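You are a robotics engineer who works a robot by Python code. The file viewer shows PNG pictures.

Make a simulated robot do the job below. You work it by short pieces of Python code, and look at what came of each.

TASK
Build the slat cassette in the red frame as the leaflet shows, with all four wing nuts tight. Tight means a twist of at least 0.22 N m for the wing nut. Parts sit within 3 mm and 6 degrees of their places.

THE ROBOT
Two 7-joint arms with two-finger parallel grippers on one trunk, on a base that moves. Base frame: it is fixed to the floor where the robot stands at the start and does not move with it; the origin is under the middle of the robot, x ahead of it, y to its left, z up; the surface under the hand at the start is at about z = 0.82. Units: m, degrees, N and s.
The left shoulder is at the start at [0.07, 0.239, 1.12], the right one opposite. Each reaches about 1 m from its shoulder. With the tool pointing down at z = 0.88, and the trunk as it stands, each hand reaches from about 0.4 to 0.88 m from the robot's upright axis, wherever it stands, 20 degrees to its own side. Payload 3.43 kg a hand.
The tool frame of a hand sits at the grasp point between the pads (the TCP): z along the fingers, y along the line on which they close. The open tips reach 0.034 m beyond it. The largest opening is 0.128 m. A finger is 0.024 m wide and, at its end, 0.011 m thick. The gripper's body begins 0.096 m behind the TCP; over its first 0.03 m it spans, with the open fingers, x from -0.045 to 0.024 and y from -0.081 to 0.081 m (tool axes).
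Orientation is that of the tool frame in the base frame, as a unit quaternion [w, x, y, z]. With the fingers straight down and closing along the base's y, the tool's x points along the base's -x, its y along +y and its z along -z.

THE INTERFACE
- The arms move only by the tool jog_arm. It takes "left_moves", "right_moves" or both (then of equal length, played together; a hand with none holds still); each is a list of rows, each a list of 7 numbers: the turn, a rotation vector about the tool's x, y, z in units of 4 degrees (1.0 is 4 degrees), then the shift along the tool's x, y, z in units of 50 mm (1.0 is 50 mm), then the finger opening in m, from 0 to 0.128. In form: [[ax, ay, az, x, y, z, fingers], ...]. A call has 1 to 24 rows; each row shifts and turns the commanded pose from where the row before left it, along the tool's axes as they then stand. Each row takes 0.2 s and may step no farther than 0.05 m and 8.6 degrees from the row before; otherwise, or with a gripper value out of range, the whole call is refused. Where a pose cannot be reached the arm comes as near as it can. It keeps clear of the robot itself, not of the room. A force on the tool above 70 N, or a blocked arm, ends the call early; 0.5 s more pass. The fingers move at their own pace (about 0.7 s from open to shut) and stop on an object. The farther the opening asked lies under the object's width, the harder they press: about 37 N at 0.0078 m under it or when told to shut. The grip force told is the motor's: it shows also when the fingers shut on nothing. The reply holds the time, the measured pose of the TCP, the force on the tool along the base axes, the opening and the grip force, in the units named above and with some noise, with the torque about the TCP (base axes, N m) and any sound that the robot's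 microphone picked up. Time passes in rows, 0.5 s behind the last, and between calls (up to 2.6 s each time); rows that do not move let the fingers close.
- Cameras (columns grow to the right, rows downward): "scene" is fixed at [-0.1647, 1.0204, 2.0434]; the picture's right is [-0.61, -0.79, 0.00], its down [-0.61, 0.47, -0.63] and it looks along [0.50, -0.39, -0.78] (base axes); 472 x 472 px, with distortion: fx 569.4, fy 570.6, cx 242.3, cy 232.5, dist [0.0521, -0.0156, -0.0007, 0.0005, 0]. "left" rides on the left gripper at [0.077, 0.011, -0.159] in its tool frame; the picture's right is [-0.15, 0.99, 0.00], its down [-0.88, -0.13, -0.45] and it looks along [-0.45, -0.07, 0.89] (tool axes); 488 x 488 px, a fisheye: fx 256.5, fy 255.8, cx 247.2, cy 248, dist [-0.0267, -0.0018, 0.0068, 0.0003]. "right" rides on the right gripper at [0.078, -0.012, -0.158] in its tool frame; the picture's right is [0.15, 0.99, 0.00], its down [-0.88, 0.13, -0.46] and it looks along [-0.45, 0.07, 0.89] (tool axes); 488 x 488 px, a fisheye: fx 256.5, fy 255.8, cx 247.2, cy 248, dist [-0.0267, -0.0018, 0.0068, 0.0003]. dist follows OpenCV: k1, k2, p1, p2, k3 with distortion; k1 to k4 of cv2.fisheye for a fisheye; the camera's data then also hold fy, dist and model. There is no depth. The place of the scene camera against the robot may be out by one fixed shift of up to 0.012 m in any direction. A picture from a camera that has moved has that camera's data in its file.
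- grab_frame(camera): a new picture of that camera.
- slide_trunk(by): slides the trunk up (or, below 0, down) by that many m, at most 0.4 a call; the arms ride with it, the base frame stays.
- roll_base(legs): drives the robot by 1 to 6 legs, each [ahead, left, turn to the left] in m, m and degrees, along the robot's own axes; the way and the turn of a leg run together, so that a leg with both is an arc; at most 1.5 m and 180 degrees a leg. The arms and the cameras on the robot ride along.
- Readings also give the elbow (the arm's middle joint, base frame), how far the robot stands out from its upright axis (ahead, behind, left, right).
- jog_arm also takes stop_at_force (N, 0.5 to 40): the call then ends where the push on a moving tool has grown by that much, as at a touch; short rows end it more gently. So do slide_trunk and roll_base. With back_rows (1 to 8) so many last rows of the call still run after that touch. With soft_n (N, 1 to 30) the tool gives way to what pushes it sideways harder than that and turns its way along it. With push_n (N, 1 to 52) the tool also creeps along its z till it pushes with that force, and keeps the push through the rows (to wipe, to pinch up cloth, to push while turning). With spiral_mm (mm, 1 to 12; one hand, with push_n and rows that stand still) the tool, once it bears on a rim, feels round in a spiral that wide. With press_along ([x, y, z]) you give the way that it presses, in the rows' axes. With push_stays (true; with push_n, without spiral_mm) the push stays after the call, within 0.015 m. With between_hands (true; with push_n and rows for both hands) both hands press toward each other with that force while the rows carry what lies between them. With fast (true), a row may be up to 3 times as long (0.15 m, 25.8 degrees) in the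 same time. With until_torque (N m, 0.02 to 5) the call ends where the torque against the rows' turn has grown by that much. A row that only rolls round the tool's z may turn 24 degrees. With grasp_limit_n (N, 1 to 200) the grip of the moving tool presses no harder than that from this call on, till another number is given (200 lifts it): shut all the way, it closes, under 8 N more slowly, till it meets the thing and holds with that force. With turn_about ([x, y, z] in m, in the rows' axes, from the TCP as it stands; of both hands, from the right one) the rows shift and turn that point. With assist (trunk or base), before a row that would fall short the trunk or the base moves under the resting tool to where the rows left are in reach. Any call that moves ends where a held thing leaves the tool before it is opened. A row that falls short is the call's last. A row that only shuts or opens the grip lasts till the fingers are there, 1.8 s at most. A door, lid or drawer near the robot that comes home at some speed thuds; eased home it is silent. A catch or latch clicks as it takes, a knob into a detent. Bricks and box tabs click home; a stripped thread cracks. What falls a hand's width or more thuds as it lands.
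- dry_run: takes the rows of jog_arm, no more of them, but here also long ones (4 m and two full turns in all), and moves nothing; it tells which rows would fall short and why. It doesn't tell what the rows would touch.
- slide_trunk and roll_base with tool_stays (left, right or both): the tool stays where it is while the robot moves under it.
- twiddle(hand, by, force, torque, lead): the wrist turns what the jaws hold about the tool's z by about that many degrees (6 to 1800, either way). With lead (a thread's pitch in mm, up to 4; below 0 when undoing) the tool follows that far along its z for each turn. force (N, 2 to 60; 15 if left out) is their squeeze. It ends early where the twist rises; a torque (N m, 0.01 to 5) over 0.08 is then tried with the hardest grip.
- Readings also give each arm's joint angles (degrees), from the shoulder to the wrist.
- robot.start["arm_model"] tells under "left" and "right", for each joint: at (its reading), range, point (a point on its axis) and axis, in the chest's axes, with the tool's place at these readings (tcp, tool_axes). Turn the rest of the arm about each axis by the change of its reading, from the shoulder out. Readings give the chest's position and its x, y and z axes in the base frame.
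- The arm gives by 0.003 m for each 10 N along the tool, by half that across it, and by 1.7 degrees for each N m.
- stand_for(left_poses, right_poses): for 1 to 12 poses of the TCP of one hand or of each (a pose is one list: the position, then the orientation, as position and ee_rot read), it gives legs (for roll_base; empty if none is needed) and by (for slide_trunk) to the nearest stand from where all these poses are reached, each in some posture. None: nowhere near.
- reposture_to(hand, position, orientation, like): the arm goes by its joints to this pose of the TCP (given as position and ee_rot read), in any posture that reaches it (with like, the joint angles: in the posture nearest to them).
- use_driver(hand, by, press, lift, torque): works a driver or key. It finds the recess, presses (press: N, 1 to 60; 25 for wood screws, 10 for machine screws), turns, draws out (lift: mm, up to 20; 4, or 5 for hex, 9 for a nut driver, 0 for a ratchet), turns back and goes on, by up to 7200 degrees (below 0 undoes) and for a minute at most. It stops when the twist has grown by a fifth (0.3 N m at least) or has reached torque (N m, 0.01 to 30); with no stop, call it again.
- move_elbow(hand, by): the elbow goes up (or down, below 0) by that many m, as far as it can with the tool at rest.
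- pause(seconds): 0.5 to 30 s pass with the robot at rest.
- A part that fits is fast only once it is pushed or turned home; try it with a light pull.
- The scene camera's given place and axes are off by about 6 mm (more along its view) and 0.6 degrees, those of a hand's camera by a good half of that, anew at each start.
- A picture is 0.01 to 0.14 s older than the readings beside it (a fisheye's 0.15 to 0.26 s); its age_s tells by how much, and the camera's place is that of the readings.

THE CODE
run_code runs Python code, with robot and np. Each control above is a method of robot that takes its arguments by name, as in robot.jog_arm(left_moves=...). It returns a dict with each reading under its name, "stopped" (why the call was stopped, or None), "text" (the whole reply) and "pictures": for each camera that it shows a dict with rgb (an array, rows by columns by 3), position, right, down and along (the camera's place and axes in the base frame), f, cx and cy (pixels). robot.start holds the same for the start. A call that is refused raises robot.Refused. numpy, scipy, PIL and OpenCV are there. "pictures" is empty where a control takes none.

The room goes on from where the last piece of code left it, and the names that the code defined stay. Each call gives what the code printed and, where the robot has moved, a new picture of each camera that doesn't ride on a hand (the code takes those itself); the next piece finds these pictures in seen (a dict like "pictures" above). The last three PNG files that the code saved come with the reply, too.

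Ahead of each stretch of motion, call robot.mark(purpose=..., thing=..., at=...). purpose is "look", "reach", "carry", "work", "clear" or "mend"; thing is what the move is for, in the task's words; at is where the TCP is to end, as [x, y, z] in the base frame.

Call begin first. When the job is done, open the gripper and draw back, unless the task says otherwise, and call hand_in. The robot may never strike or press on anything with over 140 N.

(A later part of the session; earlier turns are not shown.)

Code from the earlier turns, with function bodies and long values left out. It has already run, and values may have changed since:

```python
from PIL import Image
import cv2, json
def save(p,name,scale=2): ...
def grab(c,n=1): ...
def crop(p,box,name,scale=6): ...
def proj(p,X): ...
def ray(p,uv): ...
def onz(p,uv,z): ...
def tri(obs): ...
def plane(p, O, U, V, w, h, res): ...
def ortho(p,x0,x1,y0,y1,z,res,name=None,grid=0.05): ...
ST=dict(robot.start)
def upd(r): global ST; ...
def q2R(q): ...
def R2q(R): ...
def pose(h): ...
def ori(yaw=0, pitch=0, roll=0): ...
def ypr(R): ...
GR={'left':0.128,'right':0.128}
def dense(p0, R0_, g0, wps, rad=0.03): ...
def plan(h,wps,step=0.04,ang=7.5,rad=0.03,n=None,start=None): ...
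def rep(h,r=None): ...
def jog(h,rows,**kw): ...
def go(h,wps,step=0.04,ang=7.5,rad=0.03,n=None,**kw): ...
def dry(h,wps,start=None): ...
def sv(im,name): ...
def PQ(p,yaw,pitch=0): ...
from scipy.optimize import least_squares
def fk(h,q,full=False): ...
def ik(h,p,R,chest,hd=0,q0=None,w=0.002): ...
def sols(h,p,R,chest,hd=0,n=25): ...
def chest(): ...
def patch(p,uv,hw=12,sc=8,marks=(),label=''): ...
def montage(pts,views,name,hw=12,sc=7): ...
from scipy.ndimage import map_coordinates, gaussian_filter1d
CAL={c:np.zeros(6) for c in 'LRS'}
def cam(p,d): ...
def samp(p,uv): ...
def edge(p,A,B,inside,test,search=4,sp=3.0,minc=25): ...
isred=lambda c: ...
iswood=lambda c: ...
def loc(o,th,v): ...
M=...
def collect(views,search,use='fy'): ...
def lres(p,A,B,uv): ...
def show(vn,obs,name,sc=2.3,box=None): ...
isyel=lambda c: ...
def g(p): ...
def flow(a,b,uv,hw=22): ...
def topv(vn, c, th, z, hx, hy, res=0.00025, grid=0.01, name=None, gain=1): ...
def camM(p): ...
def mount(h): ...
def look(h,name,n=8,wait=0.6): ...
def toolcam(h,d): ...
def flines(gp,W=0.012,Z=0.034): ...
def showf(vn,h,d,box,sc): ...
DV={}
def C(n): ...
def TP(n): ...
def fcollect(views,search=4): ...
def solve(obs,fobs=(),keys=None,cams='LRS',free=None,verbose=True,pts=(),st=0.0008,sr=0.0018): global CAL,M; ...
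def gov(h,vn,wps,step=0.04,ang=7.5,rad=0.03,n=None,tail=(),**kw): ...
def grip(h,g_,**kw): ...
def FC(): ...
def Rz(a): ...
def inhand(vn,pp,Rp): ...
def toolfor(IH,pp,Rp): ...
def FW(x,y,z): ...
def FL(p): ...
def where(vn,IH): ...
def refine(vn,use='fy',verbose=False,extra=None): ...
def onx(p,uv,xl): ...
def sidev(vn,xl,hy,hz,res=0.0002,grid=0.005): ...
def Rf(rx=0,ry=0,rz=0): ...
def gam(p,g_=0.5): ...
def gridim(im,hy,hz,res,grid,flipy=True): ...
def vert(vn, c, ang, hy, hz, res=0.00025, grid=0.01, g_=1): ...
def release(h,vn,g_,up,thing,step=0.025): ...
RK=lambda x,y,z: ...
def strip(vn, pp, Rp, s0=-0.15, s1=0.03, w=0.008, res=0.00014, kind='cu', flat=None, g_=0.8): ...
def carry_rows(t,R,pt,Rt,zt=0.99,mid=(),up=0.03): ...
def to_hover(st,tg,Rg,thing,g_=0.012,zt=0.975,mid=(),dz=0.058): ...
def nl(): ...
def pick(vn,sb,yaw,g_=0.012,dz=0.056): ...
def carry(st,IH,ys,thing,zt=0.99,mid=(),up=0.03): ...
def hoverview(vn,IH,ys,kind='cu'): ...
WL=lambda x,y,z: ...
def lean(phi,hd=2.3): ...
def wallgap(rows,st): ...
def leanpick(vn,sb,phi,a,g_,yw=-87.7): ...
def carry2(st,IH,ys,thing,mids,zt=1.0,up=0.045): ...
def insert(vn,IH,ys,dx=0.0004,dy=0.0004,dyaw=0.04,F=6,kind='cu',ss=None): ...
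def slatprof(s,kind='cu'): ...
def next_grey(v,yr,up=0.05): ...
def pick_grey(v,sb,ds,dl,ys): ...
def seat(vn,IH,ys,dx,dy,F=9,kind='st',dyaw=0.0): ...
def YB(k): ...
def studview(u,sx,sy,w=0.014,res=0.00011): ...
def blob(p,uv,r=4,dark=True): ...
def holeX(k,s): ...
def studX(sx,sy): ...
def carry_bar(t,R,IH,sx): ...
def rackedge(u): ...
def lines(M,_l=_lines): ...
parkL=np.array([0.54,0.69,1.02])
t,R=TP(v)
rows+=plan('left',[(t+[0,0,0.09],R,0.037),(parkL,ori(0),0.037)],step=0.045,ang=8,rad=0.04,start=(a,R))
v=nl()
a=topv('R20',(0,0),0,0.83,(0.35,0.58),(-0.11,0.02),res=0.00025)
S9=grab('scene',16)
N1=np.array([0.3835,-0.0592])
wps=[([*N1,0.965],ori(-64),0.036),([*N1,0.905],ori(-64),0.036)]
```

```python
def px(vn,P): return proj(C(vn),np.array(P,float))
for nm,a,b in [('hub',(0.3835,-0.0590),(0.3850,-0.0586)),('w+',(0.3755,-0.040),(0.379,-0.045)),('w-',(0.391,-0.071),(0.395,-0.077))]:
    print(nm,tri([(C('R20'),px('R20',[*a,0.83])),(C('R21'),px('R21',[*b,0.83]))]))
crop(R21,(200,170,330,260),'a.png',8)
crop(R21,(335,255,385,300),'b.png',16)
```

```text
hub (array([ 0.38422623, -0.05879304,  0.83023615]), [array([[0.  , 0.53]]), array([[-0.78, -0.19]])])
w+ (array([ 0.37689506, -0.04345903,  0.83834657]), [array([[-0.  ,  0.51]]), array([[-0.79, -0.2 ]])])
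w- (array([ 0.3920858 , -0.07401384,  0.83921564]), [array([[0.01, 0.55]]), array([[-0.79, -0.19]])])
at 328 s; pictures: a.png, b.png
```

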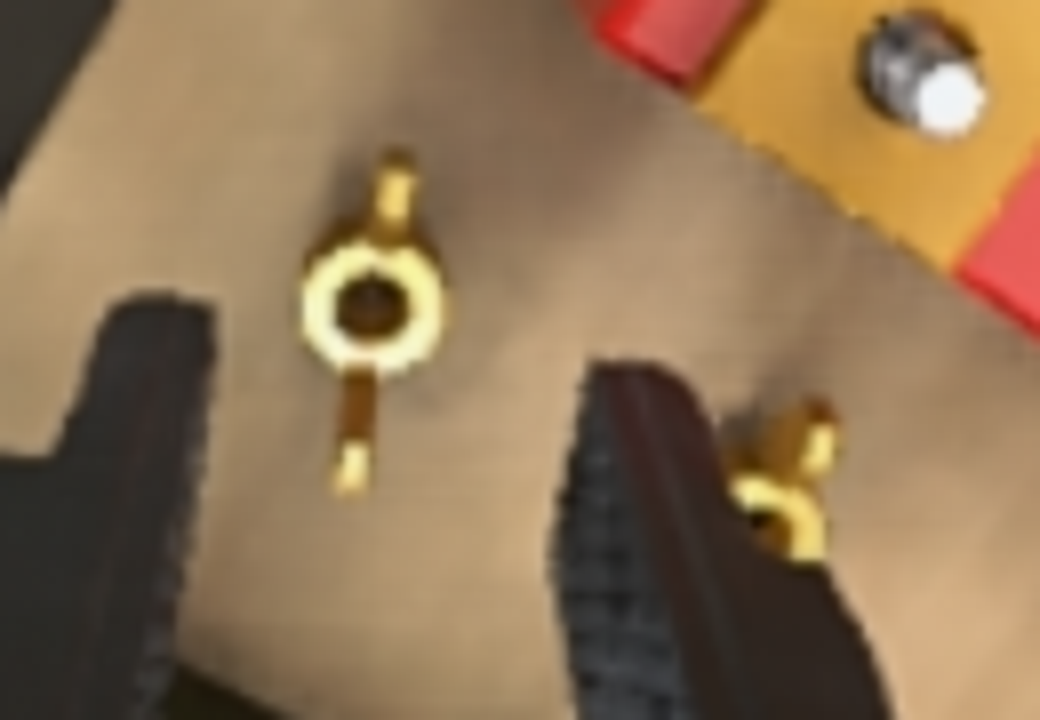

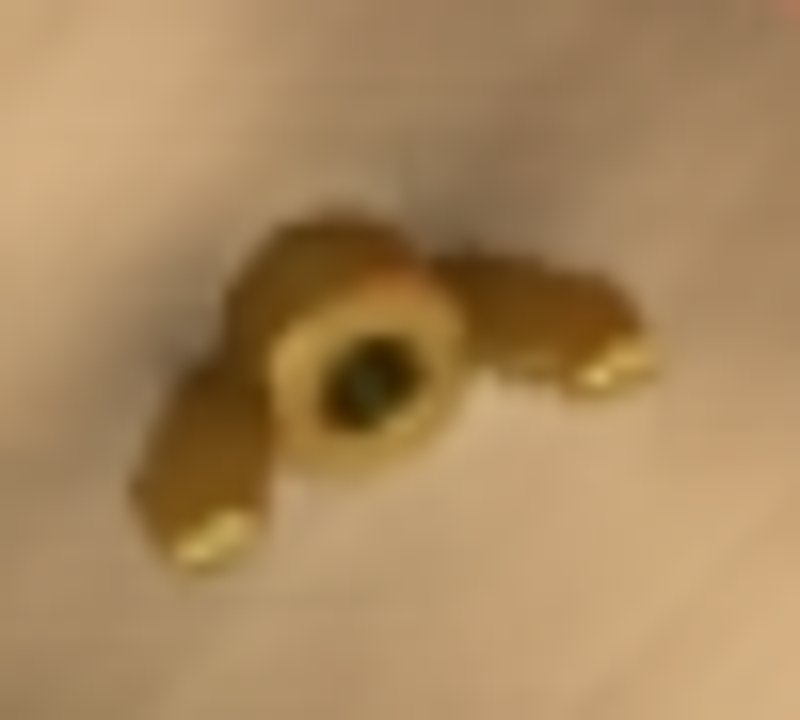

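```python
def ovl(vn,box,segs,scale=8,g_=0.6,camp=None,col=(0,255,0)):
    p=globals()[vn]; im=255*(np.clip(p['rgb'],0,255)/255)**g_
    im=np.array(Image.fromarray(im.astype(np.uint8)).crop(box).resize(((box[2]-box[0])*scale,(box[3]-box[1])*scale),Image.BICUBIC))
    for s in segs:
        uv=proj(camp,np.array(s)); q=((uv-[box[0],box[1]]+0.5)*scale-0.5)
        cv2.polylines(im,[np.round(q*16).astype(np.int32)],False,col,1,cv2.LINE_AA,4)
    return im
def fsegs(g):
    S=[]
    for s in(-1,1):
        y=s*g/2
        S.append([[0.012,y,z] for z in np.linspace(-0.04,0.034,8)]+[[-0.012,y,z] for z in np.linspace(0.034,-0.04,8)])
    return S
tc=toolcam('right',CAL['R'])
sv(ovl('R21',(190,190,320,310),fsegs(R21['gap']),camp=tc,g_=0.5),'a.png')
print(CAL, tc['position'])
```

```text
{'L': array([-0.00017804, -0.00250978,  0.00201934, -0.00200448,  0.00224702,  0.00119355]), 'R': array([-0.00035156,  0.00080011, -0.00148153, -0.00035893,  0.00447596,  0.00126376]), 'S': array([ 0.00744294,  0.00355425, -0.00013088,  0.00742841,  0.00108479, -0.00622462])} [ 0.07660184 -0.01282413 -0.15962116]
at 328 s; pictures: a.png
```

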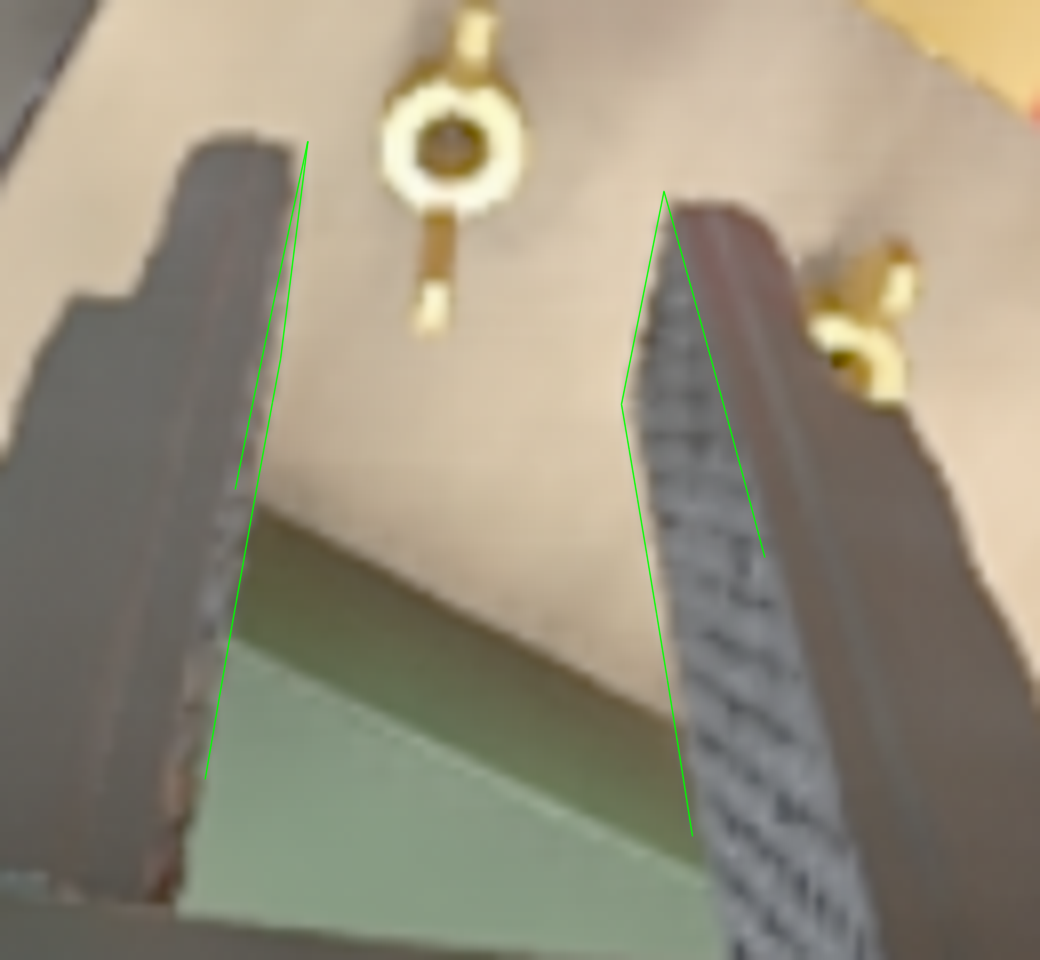

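```python
def nutc(vn,P,z,r=6.5):
    p=C(vn); uv=blob(p,proj(p,[P[0],P[1],z])[0],r=r); return onz(p,uv,z)[0],uv
c1,uv=nutc('R21',(0.385,-0.0586),0.830,r=7); print(c1,uv)
tg=np.array([c1[0],c1[1],0.8545])
robot.mark(purpose='reach',thing='wing nut',at=[round(float(x),4) for x in tg])
r=gov('right','R21',[(tg+[0,0,0.025],ori(-64),0.036),(tg,ori(-64),0.036)],step=0.012,rad=0.01,stop_at_force=4)
look('right','R22',n=16); refine('R22',use='f',verbose=True); print(TP('R22')[0],ypr(TP('R22')[1]))
c2,uv=nutc('R22',c1,0.830,r=8); t,R=TP('R22'); print(c2,'in tool',R.inv().apply(c2-t))
sv(ovl('R22',(190,190,320,310),fsegs(R22['gap']),camp=tc,g_=0.7),'a.png')
```

```text
[ 0.38489664 -0.05852259  0.83      ] [245.97782762 207.96257644]
right t 330.2 p [ 0.3837 -0.0588  0.8564] ypr [-64.11   0.02  -0.25] F [0.5, 0.4, -0.5] T [0.01, 0.0, 0.0] gap 0.0359 gf 0.2 | stop: None
    ["right joints allow a turn about the tool's z of: [220.0, -120.0]"]
R22 tcp [ 0.3835 -0.0588  0.8564] ypr [-64.07  -0.06  -0.32] F [0.1, -0.3, -0.2] T [0.01, -0.03, -0.02] gap 0.0359

R22 [ 0.19 -0.93  1.04] [ 0.018 -0.021  0.014] sd [1.12 0.77 0.74] [0.11 0.11 0.08]
[ 0.38552909 -0.0590602   0.85489416] [-64.07  -0.11  -0.34]
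[ 0.38544452 -0.0587871   0.83      ] in tool [0.00023542 0.00019275 0.02489394]
at 331 s; pictures: scene, a.png
```

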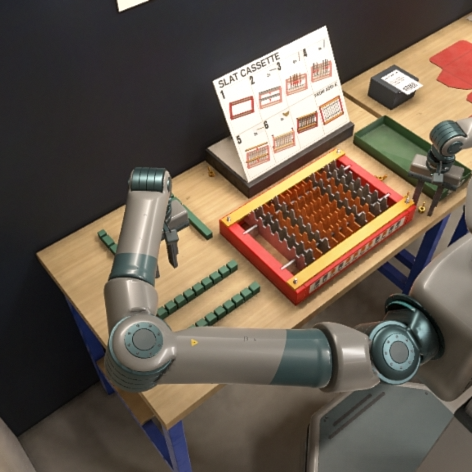

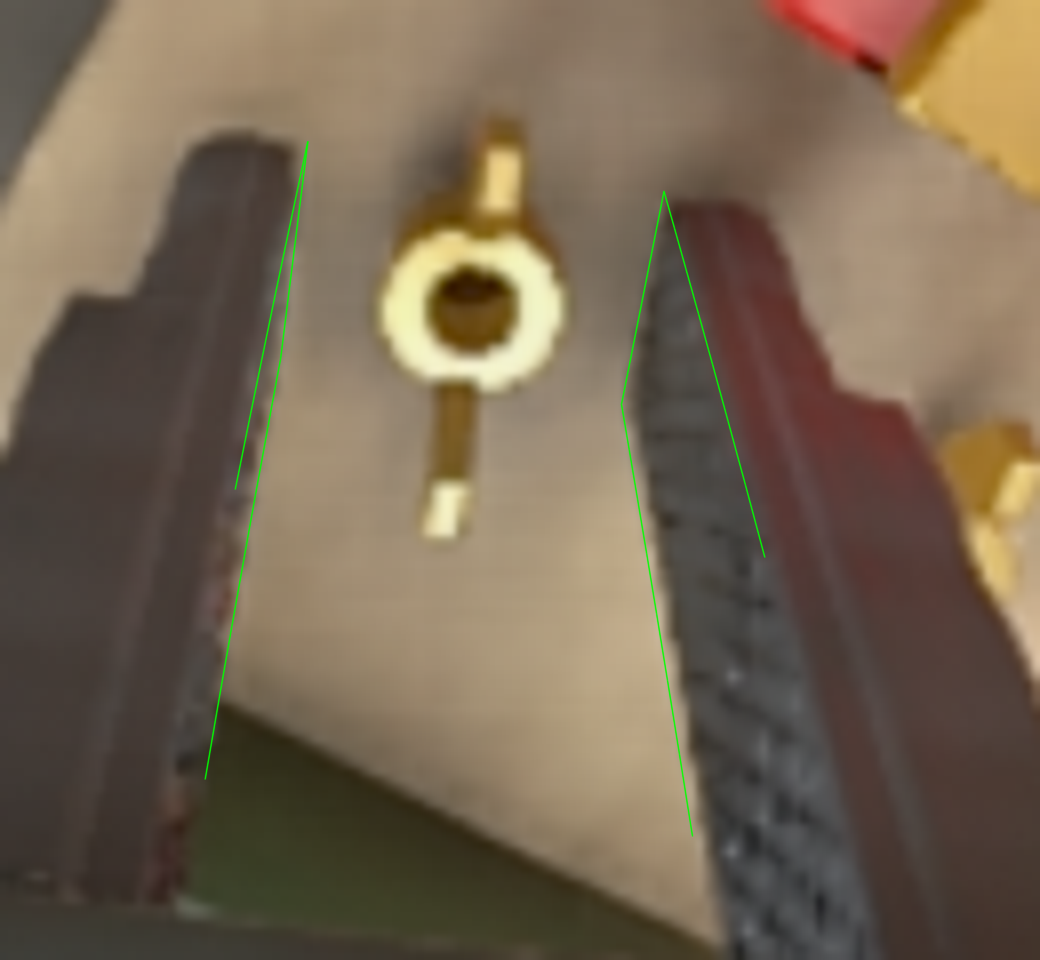

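```python
t,R=TP('R22')
robot.mark(purpose='reach',thing='wing nut',at=[round(float(x),4) for x in t])
jog('right',[[0,0,0,0,0,0,0]])
look('right','R23',n=16,wait=0); DV['R23']=DV['R22'].copy(); refine('R23',use='f')
c3,uv=nutc('R23',c2,0.830,r=8); t,R=TP('R23'); print(c3,uv,'in tool',R.inv().apply(c3-t),ypr(R))
sv(ovl('R23',(190,190,320,310),[],camp=tc,g_=0.8),'a.png')
SFR=FW(-M['sx'],-M['sy'],M['sz']); print(SFR)
wps=[(t+[0,0,0.10],ori(-20),0),([SFR[0],SFR[1],0.957],ori(30),0),([SFR[0],SFR[1],0.946],ori(42),0)]
dry('right',wps,start=(t,R))
```

```text
right t 331.3 p [ 0.3832 -0.0587  0.8559] ypr [-64.11   0.02  -0.25] F [-0.9, -0.2, -0.1] T [0.0, 0.03, -0.02] gap 0.0165 gf 37.0 | stop: None
    ["right joints allow a turn about the tool's z of: [220.0, -120.0]"]
R23 tcp [ 0.3832 -0.0587  0.8559] ypr [-64.1   -0.03  -0.2 ] F [-0.9, -0.2, -0.1] T [0.0, 0.03, -0.02] gap 0.0165
[ 0.38486536 -0.05851941  0.83      ] [248.15376068 228.29579649] in tool [ 0.00017614 -0.00007439  0.02448148] [-64.08  -0.06  -0.23]
[0.39959525 0.00297626 0.89641371]
every row is in reach
at 331 s; pictures: scene, a.png
```

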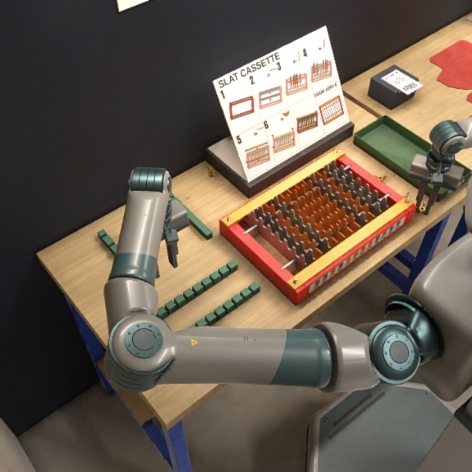

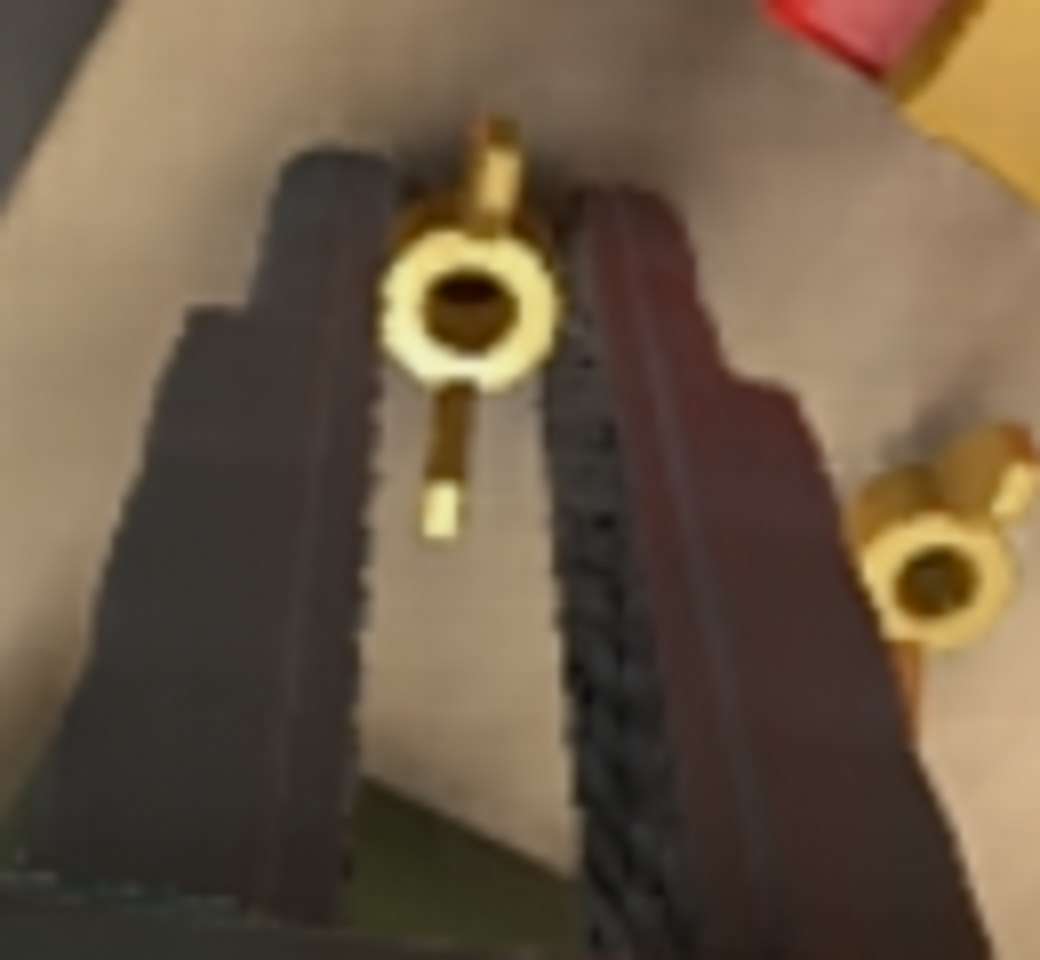

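```python
IHN=R.inv().apply(np.array([c3[0],c3[1],M['z0']])-t); upN=R.inv().apply([0,0,1.]); print(IHN,upN)
hv=np.array([SFR[0],SFR[1],0.962])
robot.mark(purpose='carry',thing='wing nut',at=[round(float(x),4) for x in hv])
wps=[(t+[0,0,0.015],R,0),(t+[0,0,0.108],ori(-5),0),(hv,ori(42),0)]
r=gov('right','R23',wps,step=0.03,ang=8,rad=0.03)
print(ST['right_joint angles'])
look('right','R24',n=16); save(R24,'a.png'); refine('R24',use='f',verbose=True); print(TP('R24')[0],ypr(TP('R24')[1]))
def circ(c,r,n=40): return [[c[0]+r*np.cos(a),c[1]+r*np.sin(a),c[2]] for a in np.linspace(0,2*np.pi,n)]
def studsegs(S): return [circ(S,0.0031),circ([S[0],S[1],0.8835],0.004)]
sv(ovl('R24',(210,175,290,265),studsegs(SFR),scale=11,camp=C('R24'),g_=0.9),'b.png')
```

```text
[ 0.00016357 -0.00002833  0.03579758] [ 0.00111051 -0.00407076 -0.9999911 ]
right t 334.9 p [0.3987 0.0031 0.9623] ypr [42.09 -0.11  0.04] F [-0.1, 0.3, -0.8] T [-0.01, -0.05, -0.01] gap 0.0165 gf 37.1 | stop: None
    ["right joints allow a turn about the tool's z of: [320.0, -30.0]"]
[103.0, 60.8, -89.1, 137.8, -76.6, 93.6, -144.7]
R24 tcp [0.3987 0.003  0.9622] ypr [41.98 -0.29  0.12] F [0.5, 0.4, 0.2] T [0.01, 0.0, -0.02] gap 0.0165

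R24 [ 0.02 -2.7  -5.32] [-0.355  0.684  0.218] sd [1.12 1.94 2.23] [0.36 0.19 0.14]
[ 0.39276397 -0.0002887   0.96748363] [42.12 -0.09  0.87]
at 336 s; pictures: scene, a.png, b.png
```

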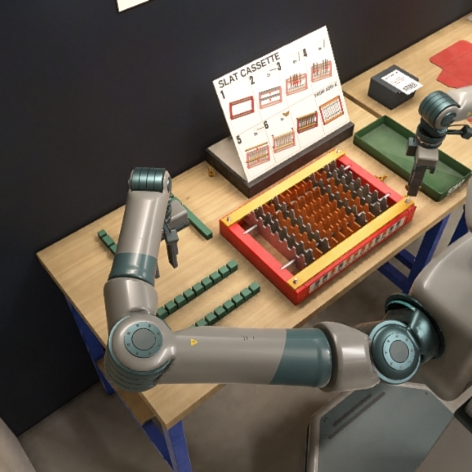

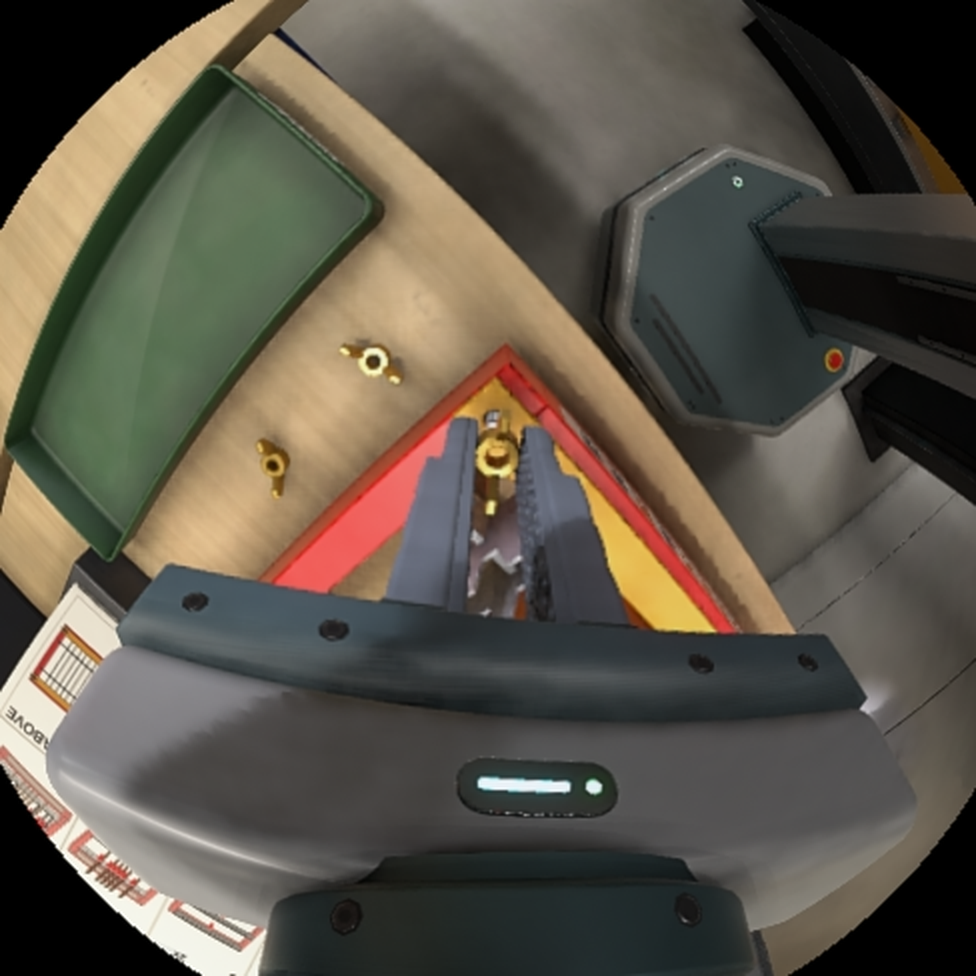

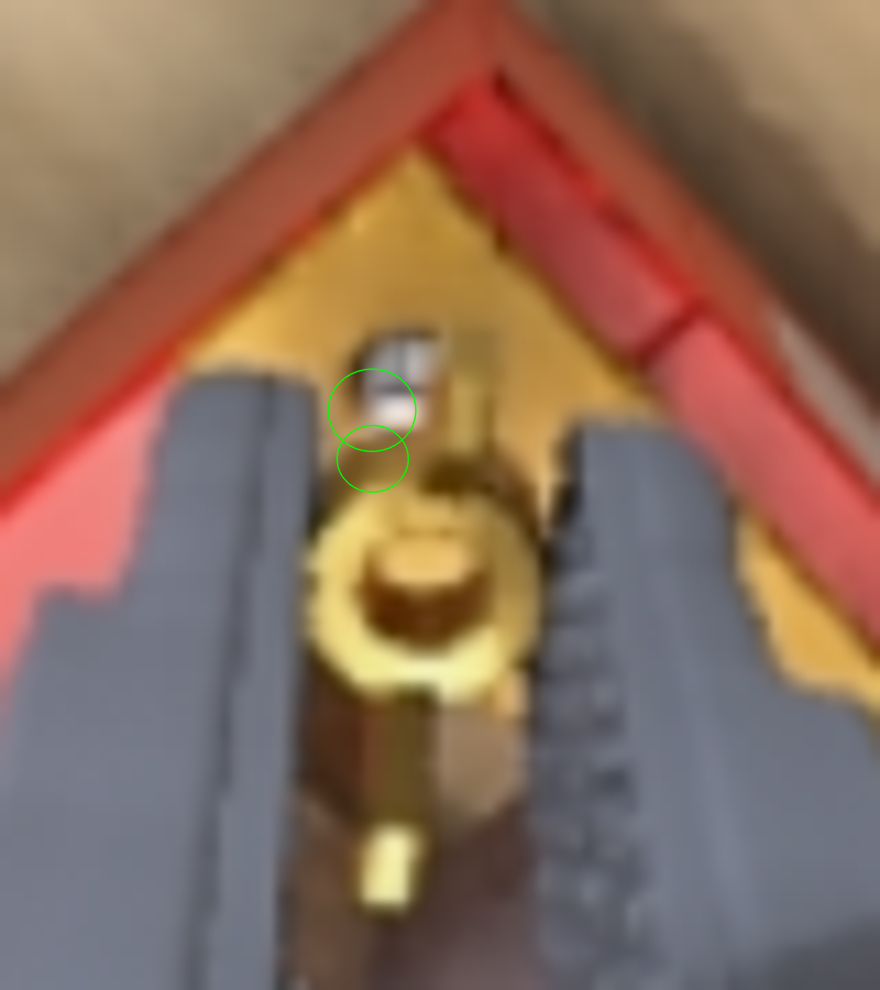

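```python
DV['R24']=np.zeros(6)
views=['R20','R21','R22','R23','R24']
NU={}
for nm,P,vs in [('N2',(0.4415,-0.057),['R20','R23']),('N3',(0.5415,-0.055),['R20','R21','R22','R23'])]:
    obs=[]
    for vn in vs:
        d=np.linalg.norm(C(vn)['position']-[*P,0.83]); c,uv=nutc(vn,P,0.830,r=1.65/d); print(nm,vn,np.round(c,4),np.round(uv,1)); obs.append((C(vn),uv))
    NU[nm]=tri(obs); print(NU[nm])
    c,uv=nutc('R24',P,0.830,r=5.5); print('R24',c,uv)
sv(np.hstack([ovl('R24',(225,190,270,245),studsegs(SFR),scale=11,camp=C('R24'),g_=0.9),ovl('R21',(292,150,337,205),studsegs(SFR),scale=11,camp=C('R21'),g_=0.9)]),'b.png')
for vn in ['R21','R22','R23']: print(proj(C(vn),SFR))
```

```text
N2 R20 [ 0.4416 -0.0568  0.83  ] [330.7 186.1]
N2 R23 [ 0.4433 -0.0562  0.83  ] [306.4 262.4]
(array([ 0.44224907, -0.05639383,  0.83038904]), [array([0.12, 0.57]), array([-0.97, -0.17])])
R24 [ 0.44121968 -0.05786523  0.83      ] [186.19350771 180.49081002]
N3 R20 [ 0.5417 -0.0549  0.83  ] [305.2 245.4]
N3 R21 [ 0.5429 -0.0538  0.83  ] [357.6 278.5]
N3 R22 [ 0.5437 -0.0541  0.83  ] [375.6 305.9]
N3 R23 [ 0.5435 -0.054   0.83  ] [375.6 306.2]
(array([ 0.54258457, -0.05403861,  0.83032004]), [array([0.3 , 0.71]), array([-0.2 ,  0.19]), array([-0.42, -0.25]), array([-0.43, -0.1 ])])
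R24 [ 0.54206599 -0.05586484  0.83      ] [135.815769   232.35882142]
[[315.49517022 180.82448351]]
[[341.7270604  201.15809468]]
[[342.12626666 202.57744184]]
at 336 s; pictures: b.png
```

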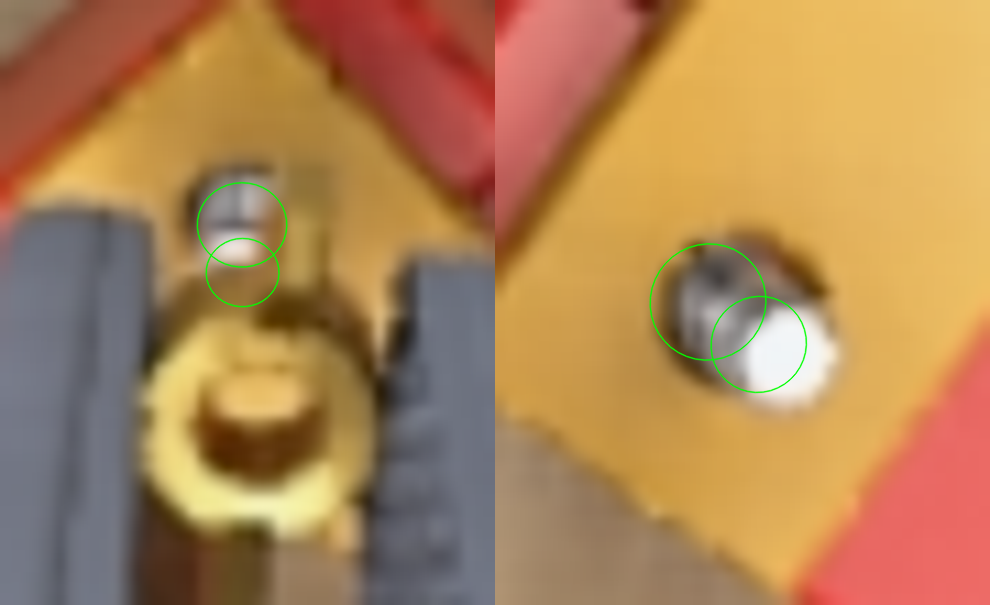

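```python
ims=[]
for vn in ['R20','R21','R22','R23']:
    u=np.round(proj(C(vn),SFR)[0]).astype(int); ims.append(ovl(vn,(u[0]-15,u[1]-15,u[0]+15,u[1]+15),studsegs(SFR),scale=9,camp=C(vn),g_=1.3))
    print(vn,u)
a=np.hstack(ims)
ims=[]
SRR=FW(M['sx'],-M['sy'],M['sz']); SFL=FW(-M['sx'],M['sy'],M['sz']); SRL=FW(M['sx'],M['sy'],M['sz'])
for vn,S in [('R21',SRR),('R20',SFR),('L69',SFL),('L69',SRL)]:
    u=np.round(proj(C(vn),S)[0]).astype(int); ims.append(ovl(vn,(u[0]-15,u[1]-15,u[0]+15,u[1]+15),studsegs(S),scale=9,camp=C(vn),g_=1.3))
sv(np.vstack([a,np.hstack(ims)]),'a.png')
```

```text
R20 [397 187]
R21 [315 181]
R22 [342 201]
R23 [342 203]
at 336 s; pictures: a.png
```

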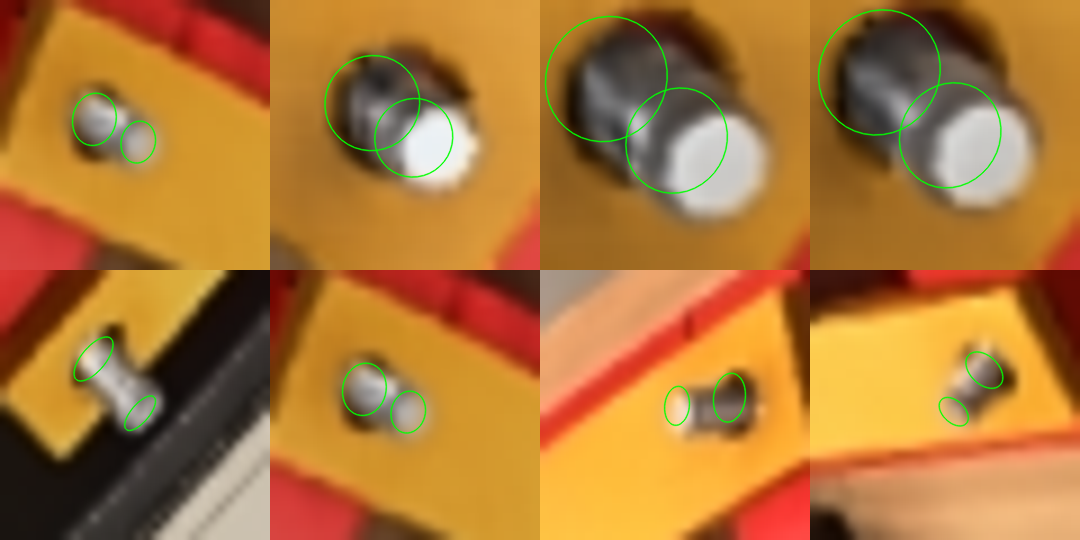

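```python
def bblob(p,uv,r,ch=2):
    # centre of a bright, unsaturated-colour disc (stud tip)
    g_=p['rgb'][...,ch]; u,v_=uv
    for _ in range(6):
        a,b=np.meshgrid(np.arange(-r,r+.01,.25),np.arange(-r,r+.01,.25)); I=map_coordinates(g_,[v_+b,u+a],order=3); rr=np.hypot(a,b)
        top=np.median(I[rr<r*0.35]); w=np.clip((I-0.6*top)/(0.3*top),0,1)*(rr<r)
        u+=(w*a).sum()/w.sum(); v_+=(w*b).sum()/w.sum()
    return np.array([u,v_])
OB=[]
for vn,uv0,r_ in [('R21',(318,182),6),('R22',(345.5,204.3),7.5),('R23',(346,204.8),7.5)]:
    uv=bblob(globals()[vn],uv0,r_); print(vn,uv); OB.append((vn,'FR',uv,0.3))
OB.append(('R20','FR',np.array([397.3,187.5]),0.7))
OB.append(('R21','RR',proj(C('R21'),SRR)[0]+[0,0],1.0))
OB+=[('R20','N2',np.array([330.7,186.1]),.4),('R23','N2',np.array([306.4,262.4]),.4),('R24','N2',np.array([186.2,180.5]),.4),
     ('R20','N3',np.array([305.2,245.4]),.4),('R21','N3',np.array([357.6,278.5]),.4),('R22','N3',np.array([375.6,305.9]),.4),('R23','N3',np.array([375.6,306.2]),.4),('R24','N3',np.array([135.8,232.4]),.4)]
for vn,r_ in [('R20',5),('R21',7),('R22',8)]:
    OB.append((vn,'N1',nutc(vn,(0.3845,-0.0588),0.83,r_)[1],0.3))
LM={'FR':SFR.copy(),'RR':SRR.copy(),'FL':SFL.copy(),'RL':SRL.copy(),'N1':np.array([0.384,-0.059,0.83]),'N2':np.array([0.4415,-0.057,0.83]),'N3':np.array([0.542,-0.055,0.83])}
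LM0={k:v_.copy() for k,v_ in LM.items()}
CAL0={k:v_.copy() for k,v_ in CAL.items()}
def bundle(OB,c='R',st=0.0008,sr=0.0015,sc=(0.0012,0.002),verbose=True,extra=None):
    OB=[o for o in OB if o[0][0]==c]
    vs=sorted({o[0] for o in OB}); ls=sorted({o[1] for o in OB})
    def un(x): return x[:6],{vn:x[6+6*i:12+6*i] for i,vn in enumerate(vs)},{l:x[6+6*len(vs)+3*i:9+6*len(vs)+3*i] for i,l in enumerate(ls)}
    def f(x,split=False):
        cal,dv,lm=un(x); cs={vn:cam(cam(globals()[vn],cal),dv[vn]) for vn in vs}
        e=[(proj(cs[vn],lm[l])[0]-uv)/s for vn,l,uv,s in OB]
        if split: return e
        pr=[(cal-CAL0[c])/np.repeat(sc,3)]+[dv[vn]/np.repeat([st,sr],3) for vn in vs]+[(lm[l]-LM0[l])/([0.02,0.02,0.001] if l[0]=='N' else 0.0005) for l in ls]
        return np.concatenate(e+pr+(extra(cal) if extra else []))
    x0=np.concatenate([CAL0[c],np.zeros(6*len(vs))]+[LM[l] for l in ls]); s=least_squares(f,x0,x_scale=1e-3)
    cal,dv,lm=un(s.x); CAL[c]=cal.copy(); DV.update({k:v_.copy() for k,v_ in dv.items()}); LM.update({k:v_.copy() for k,v_ in lm.items()})
    if verbose:
        print('cal',np.round((cal-CAL0[c])*1e3,2)); print({k:np.round(v_*1e3,1).tolist() for k,v_ in lm.items()})
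        print({k:np.round(v_*1e3,1).tolist() for k,v_ in dv.items()}); print([(o[0],o[1],np.round(e*o[3],1).tolist()) for o,e in zip(OB,f(s.x,True)) if np.abs(e).max()>1.2])
bundle(OB)
print(TP('R24')[0],ypr(TP('R24')[1]))
sv(ovl('R24',(225,190,270,245),studsegs(LM['FR']),scale=16,camp=C('R24'),g_=0.9),'b.png')
```

```text
R21 [318.03134299 181.96258293]
R22 [345.92389857 203.83609297]
R23 [345.61495543 204.61546611]
cal [-1.45 -0.54  1.14 -0.84  0.37 -0.68]
{'FR': [400.2, 2.9, 896.8], 'N1': [383.9, -59.3, 829.8], 'N2': [442.1, -56.9, 829.8], 'N3': [542.6, -54.6, 829.7], 'RR': [662.1, 13.7, 896.4]}
{'R20': [-0.2, -0.5, 0.0, 0.7, -0.3, -0.2], 'R21': [-0.4, 0.5, -0.2, -0.5, -0.2, 0.1], 'R22': [-0.2, -1.1, -0.2, 0.1, 0.3, -0.1], 'R23': [-0.6, 0.3, 0.4, -0.0, -0.6, 0.0], 'R24': [0.7, 0.7, 0.4, -0.8, 1.0, -0.2]}
[]
[0.39672786 0.00255948 0.96345434] [42.03 -0.3   0.16]
at 336 s; pictures: b.png
```

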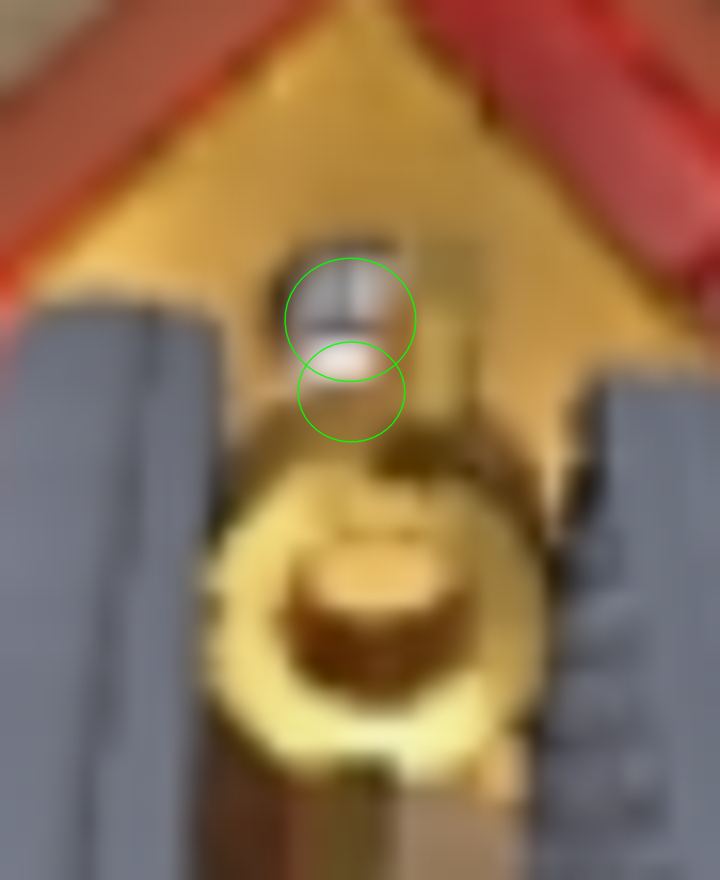

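```python
OB.append(('R24','FR',proj(C('R24'),LM['FR'])[0]+[-0.7,-0.5],0.4))
uvN=np.array([248.15,228.30])
def exR(cal):
    X=onz(toolcam('right',cal),uvN,0.0248)[0]; return [np.array([X[1]/0.0003,(X[0]-0.0002)/0.0007])]
bundle(OB,extra=exR)
t,R=TP('R23'); c3=onz(C('R23'),uvN,0.8298)[0]; IHN=R.inv().apply(np.array([c3[0],c3[1],M['z0']])-t); upN=R.inv().apply([0,0,1.]); print('IHN',IHN,upN)
t,R=TP('R24'); print(t,ypr(R),'reading',R24['tcp']); print('stud in tool',R.inv().apply(LM['FR']-t),'nut bottom',t+R.apply(IHN),'stud',LM['FR'])
sv(np.hstack([ovl('R23',(225,200,270,255),[],scale=11,camp=None,g_=0.9),ovl('R24',(225,200,270,255),[],scale=11,camp=None,g_=0.9)]),'b.png')
```

```text
cal [-0.4  -0.42  1.87 -0.71  0.82 -0.87]
{'FR': [400.5, 3.1, 896.9], 'N1': [384.3, -58.8, 830.0], 'N2': [442.2, -56.2, 830.0], 'N3': [542.4, -54.0, 829.8], 'RR': [662.1, 13.7, 896.3]}
{'R20': [-0.4, -0.5, 0.2, 0.6, -0.6, -0.3], 'R21': [-0.8, 0.2, -0.1, -0.3, -0.4, 0.1], 'R22': [-0.6, -1.3, -0.1, 0.3, 0.1, -0.3], 'R23': [-1.0, 0.1, 0.6, 0.2, -0.7, -0.1], 'R24': [0.2, 1.0, 0.2, -0.9, 0.3, -0.1]}
[]
IHN [-0.00040956 -0.00020347  0.03721392] [ 0.00127771 -0.00426227 -0.9999901 ]
[0.39738126 0.00239057 0.96379306] [42.01 -0.28  0.13] reading [0.3987 0.003  0.9622]
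stud in tool [-0.00307633 -0.00171717  0.06687357] nut bottom [0.39762706 0.00245413 0.9265772 ] stud [0.40046641 0.00306683 0.89690127]
at 336 s; pictures: b.png
```

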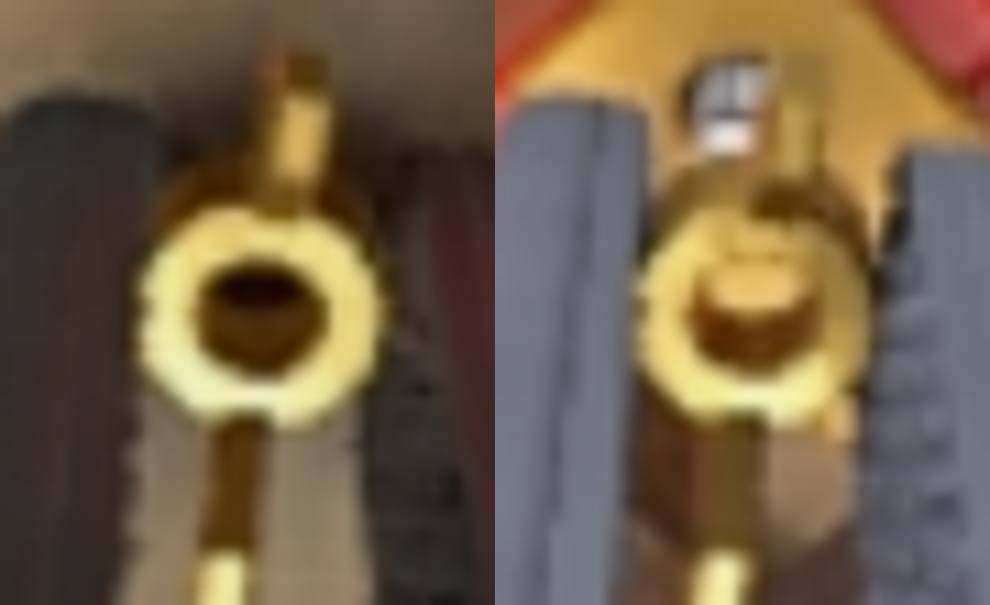

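```python
Rt=ori(42); tg=LM['FR']+[0,0,0.003]-Rt.apply(IHN)
robot.mark(purpose='carry',thing='wing nut',at=[round(float(x),4) for x in tg])
r=gov('right','R24',[(tg+[0,0,0.010],Rt,0),(tg,Rt,0)],step=0.01,rad=0.005,stop_at_force=3)
look('right','R25',n=16); DV['R25']=DV['R24'].copy()
def addnuts(vn,ls):
    for l in ls:
        d=np.linalg.norm(C(vn)['position']-LM[l]); c,uv=nutc(vn,LM[l],LM[l][2],r=1.65/d); print(vn,l,np.round((c-LM[l])*1e3,1)); OB.append((vn,l,uv,0.4))
addnuts('R25',['N2','N3']); bundle(OB,extra=exR,verbose=False)
t,R=TP('R25'); print(t,ypr(R),'reading',R25['tcp']); print('nut bottom - stud',np.round((t+R.apply(IHN)-LM['FR'])*1e3,1))
sv(ovl('R25',(220,190,280,255),studsegs(LM['FR']),scale=14,camp=C('R25'),g_=0.9),'b.png')
```

```text
right t 337.1 p [0.3999 0.0037 0.9368] ypr [42.45  0.34 -0.38] F [0.7, 0.4, -0.2] T [0.01, -0.04, -0.01] gap 0.0165 gf 37.0 | stop: None
    ["right joints allow a turn about the tool's z of: [320.0, -20.0]"]
R25 tcp [0.3998 0.0037 0.9367] ypr [42.53  0.23 -0.28] F [-0.7, -0.2, -0.2] T [-0.01, -0.01, -0.01] gap 0.0165
R25 N2 [0.4 0.7 0. ]
R25 N3 [0.8 0.7 0. ]
[0.3991764  0.00322808 0.93673943] [42.55  0.2  -0.28] reading [0.3998 0.0037 0.9367]
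nut bottom - stud [-0.6  0.3  2.6]
at 338 s; pictures: scene, b.png
```

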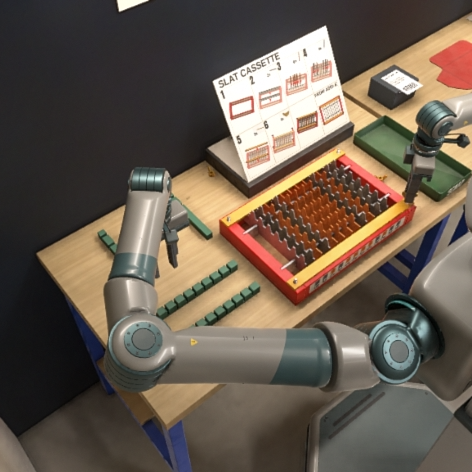

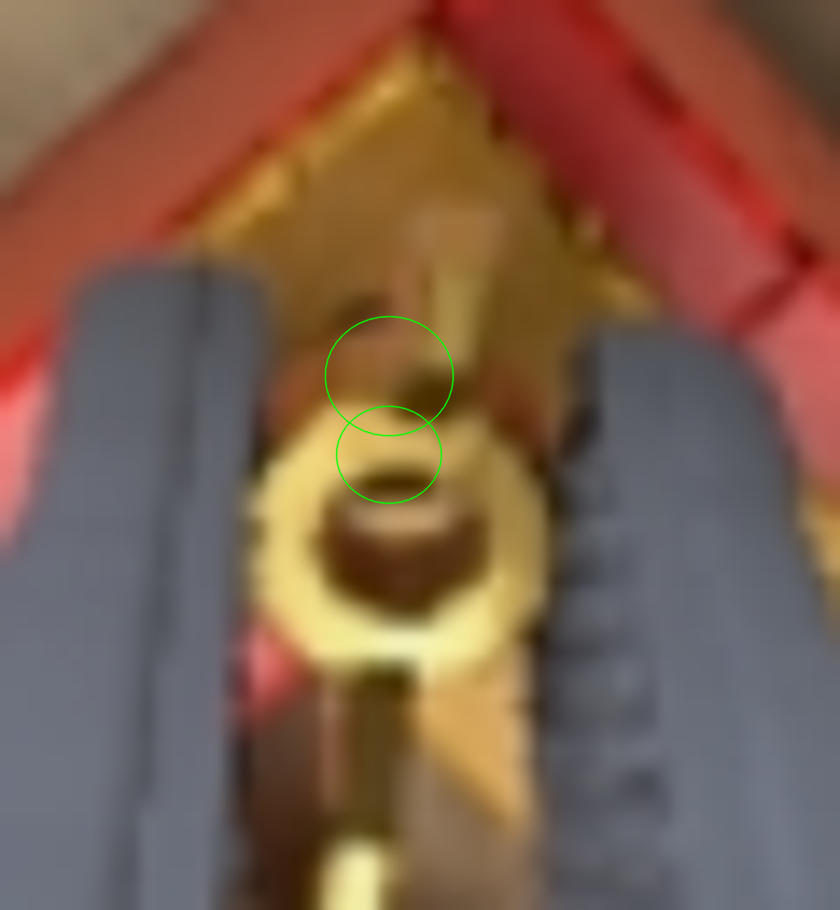

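```python
t,R=TP('R25'); Rt=ori(42.5); tg=LM['FR']+[0,0,0.001]-Rt.apply(IHN)
robot.mark(purpose='carry',thing='wing nut',at=[round(float(x),4) for x in tg-[0,0,0.003]])
r=gov('right','R25',[(tg,Rt,0),(tg-[0,0,0.007],Rt,0)],step=0.001,rad=0.0005,stop_at_force=3)
look('right','R26',n=16); DV['R26']=DV['R25'].copy(); print(ST['right_mean force'])
addnuts('R26',['N2','N3']); bundle(OB,extra=exR,verbose=False)
t,R=TP('R26'); print(t,ypr(R),'reading',R26['tcp']); print('nut bottom - stud',np.round((t+R.apply(IHN)-LM['FR'])*1e3,1))
sv(ovl('R26',(220,190,280,255),studsegs(LM['FR'])[:0],scale=14,camp=C('R26'),g_=0.8),'b.png')
```

```text
right t 340.5 p [0.4009 0.0028 0.9287] ypr [41.94  0.12  0.32] F [-1.8, 0.7, -0.8] T [0.07, 0.04, -0.05] gap 0.0165 gf 37.0 | stop: stopped in row 10 (right hand): the force on the tool changed by as much as was asked; the commanded pose now lies on the row's line, as far along as the tool got
    ["right joints allow a turn about the tool's z of: [320.0, -20.0]", "stopped in row 10 (right hand): the force on the tool changed by as much as was asked; the commanded pose now lies on the row's line, as far along as the tool got"]
R26 tcp [0.4009 0.0028 0.9288] ypr [42.01  0.12  0.49] F [-0.9, 1.5, -1.5] T [0.07, 0.04, 0.01] gap 0.0165
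[-1.2, 2.2, -0.56]
R26 N2 [-0.3  1.5  0. ]
R26 N3 [-0.   1.4  0. ]
[0.39991628 0.00283132 0.92922088] [42.02  0.06  0.45] reading [0.4009 0.0028 0.9288]
nut bottom - stud [-0.2  0.1 -4.9]
at 341 s; pictures: scene, b.png
```

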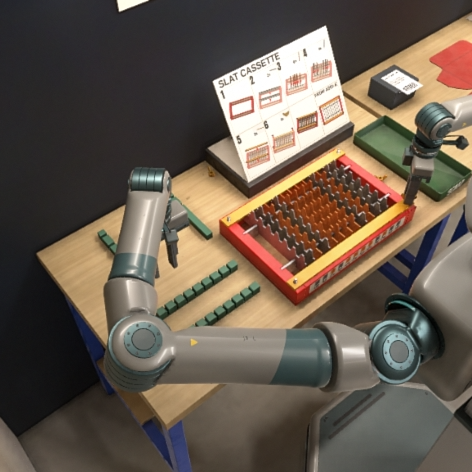

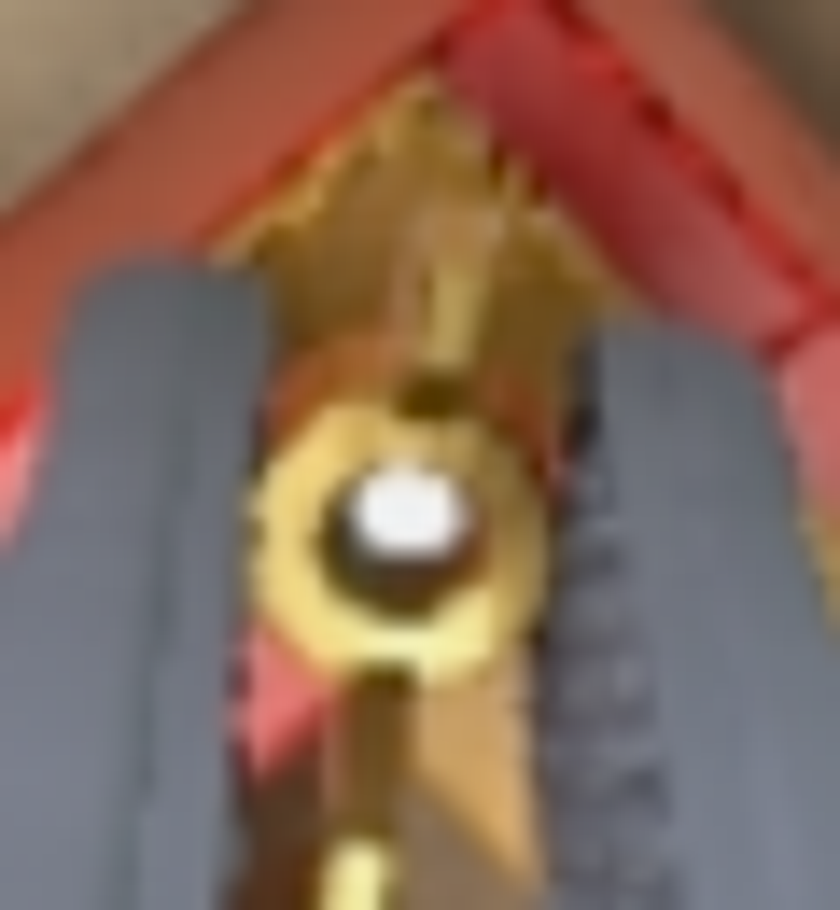

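```python
p,R=pose('right')
sh=R.inv().apply([-0.0002,0.00035,0])/0.05
rows=[[0,0,0,*[float(x) for x in sh],0]]+[[0,0,15/4,0,0,0,0]]*20
robot.mark(purpose='work',thing='wing nut',at=[0.400,0.003,0.927])
r=jog('right',rows,push_n=4,until_torque=0.15)
print(r['text'])
look('right','R27',n=16); print(ST['right_mean force'])
sv(np.hstack([ovl('R26',(220,190,280,255),[],scale=9,g_=0.8),ovl('R27',(220,190,280,255),[],scale=9,g_=0.8)]),'b.png'); save(R27,'a.png')
```

```text
right t 346.0 p [0.3998 0.0042 0.9265] ypr [102.34   0.34   0.13] F [-3.8, 0.2, 2.3] T [0.07, -0.01, 0.03] gap 0.0165 gf 37.2 | stop: None
    ["right joints allow a turn about the tool's z of: [10.0, -320.0]"]
time: 346.0
left_position: [0.541, 0.6905, 1.0214]
left_ee_rot: [-0.001, 0.002, 1.0, 0.001]
left_force: [0.2, -0.3, 0.6]
left_wrist_torque: [-0.03, 0.01, 0.01]
left_finger_gap: 0.0366
left_grip_force: 0.0
left_joint angles: [122.1, 61.8, -111.5, 104.3, 105.8, -93.4, 40.0]
left_elbow: [0.2604, 0.8837, 1.2331]
right_position: [0.3998, 0.0042, 0.9265]
right_ee_rot: [-0.001, 0.779, -0.627, -0.003]
right_force: [-3.8, 0.2, 2.3]
right_wrist_torque: [0.07, -0.01, 0.03]
right_finger_gap: 0.0165
right_grip_force: 37.2
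right_joint angles: [95.3, 61.1, -87.4, 138.5, -82.8, 92.6, 155.2]
right_elbow: [0.2934, -0.3167, 1.144]
right joints allow a turn about the tool's z of: [10.0, -320.0]
trunk travel left (down, up): [-0.599, 0.341]
robot x, y, heading: [-0.008, 0.2792, -0.2]
stands out: [0.605, 0.299, 0.684, 0.668]
chest position: [-0.007, 0.2799, 1.1185]
chest axes: [[1.0, -0.0009, -0.0027], [0.0009, 1.0, -0.0004], [0.0027, 0.0004, 1.0]]
R27 tcp [0.3998 0.0042 0.9265] ypr [102.14   0.16   0.24] F [-3.8, 1.0, 2.0] T [0.01, 0.0, 0.04] gap 0.0165
[-4.27, 0.04, 1.84]
at 347 s; pictures: scene, b.png, a.png
```

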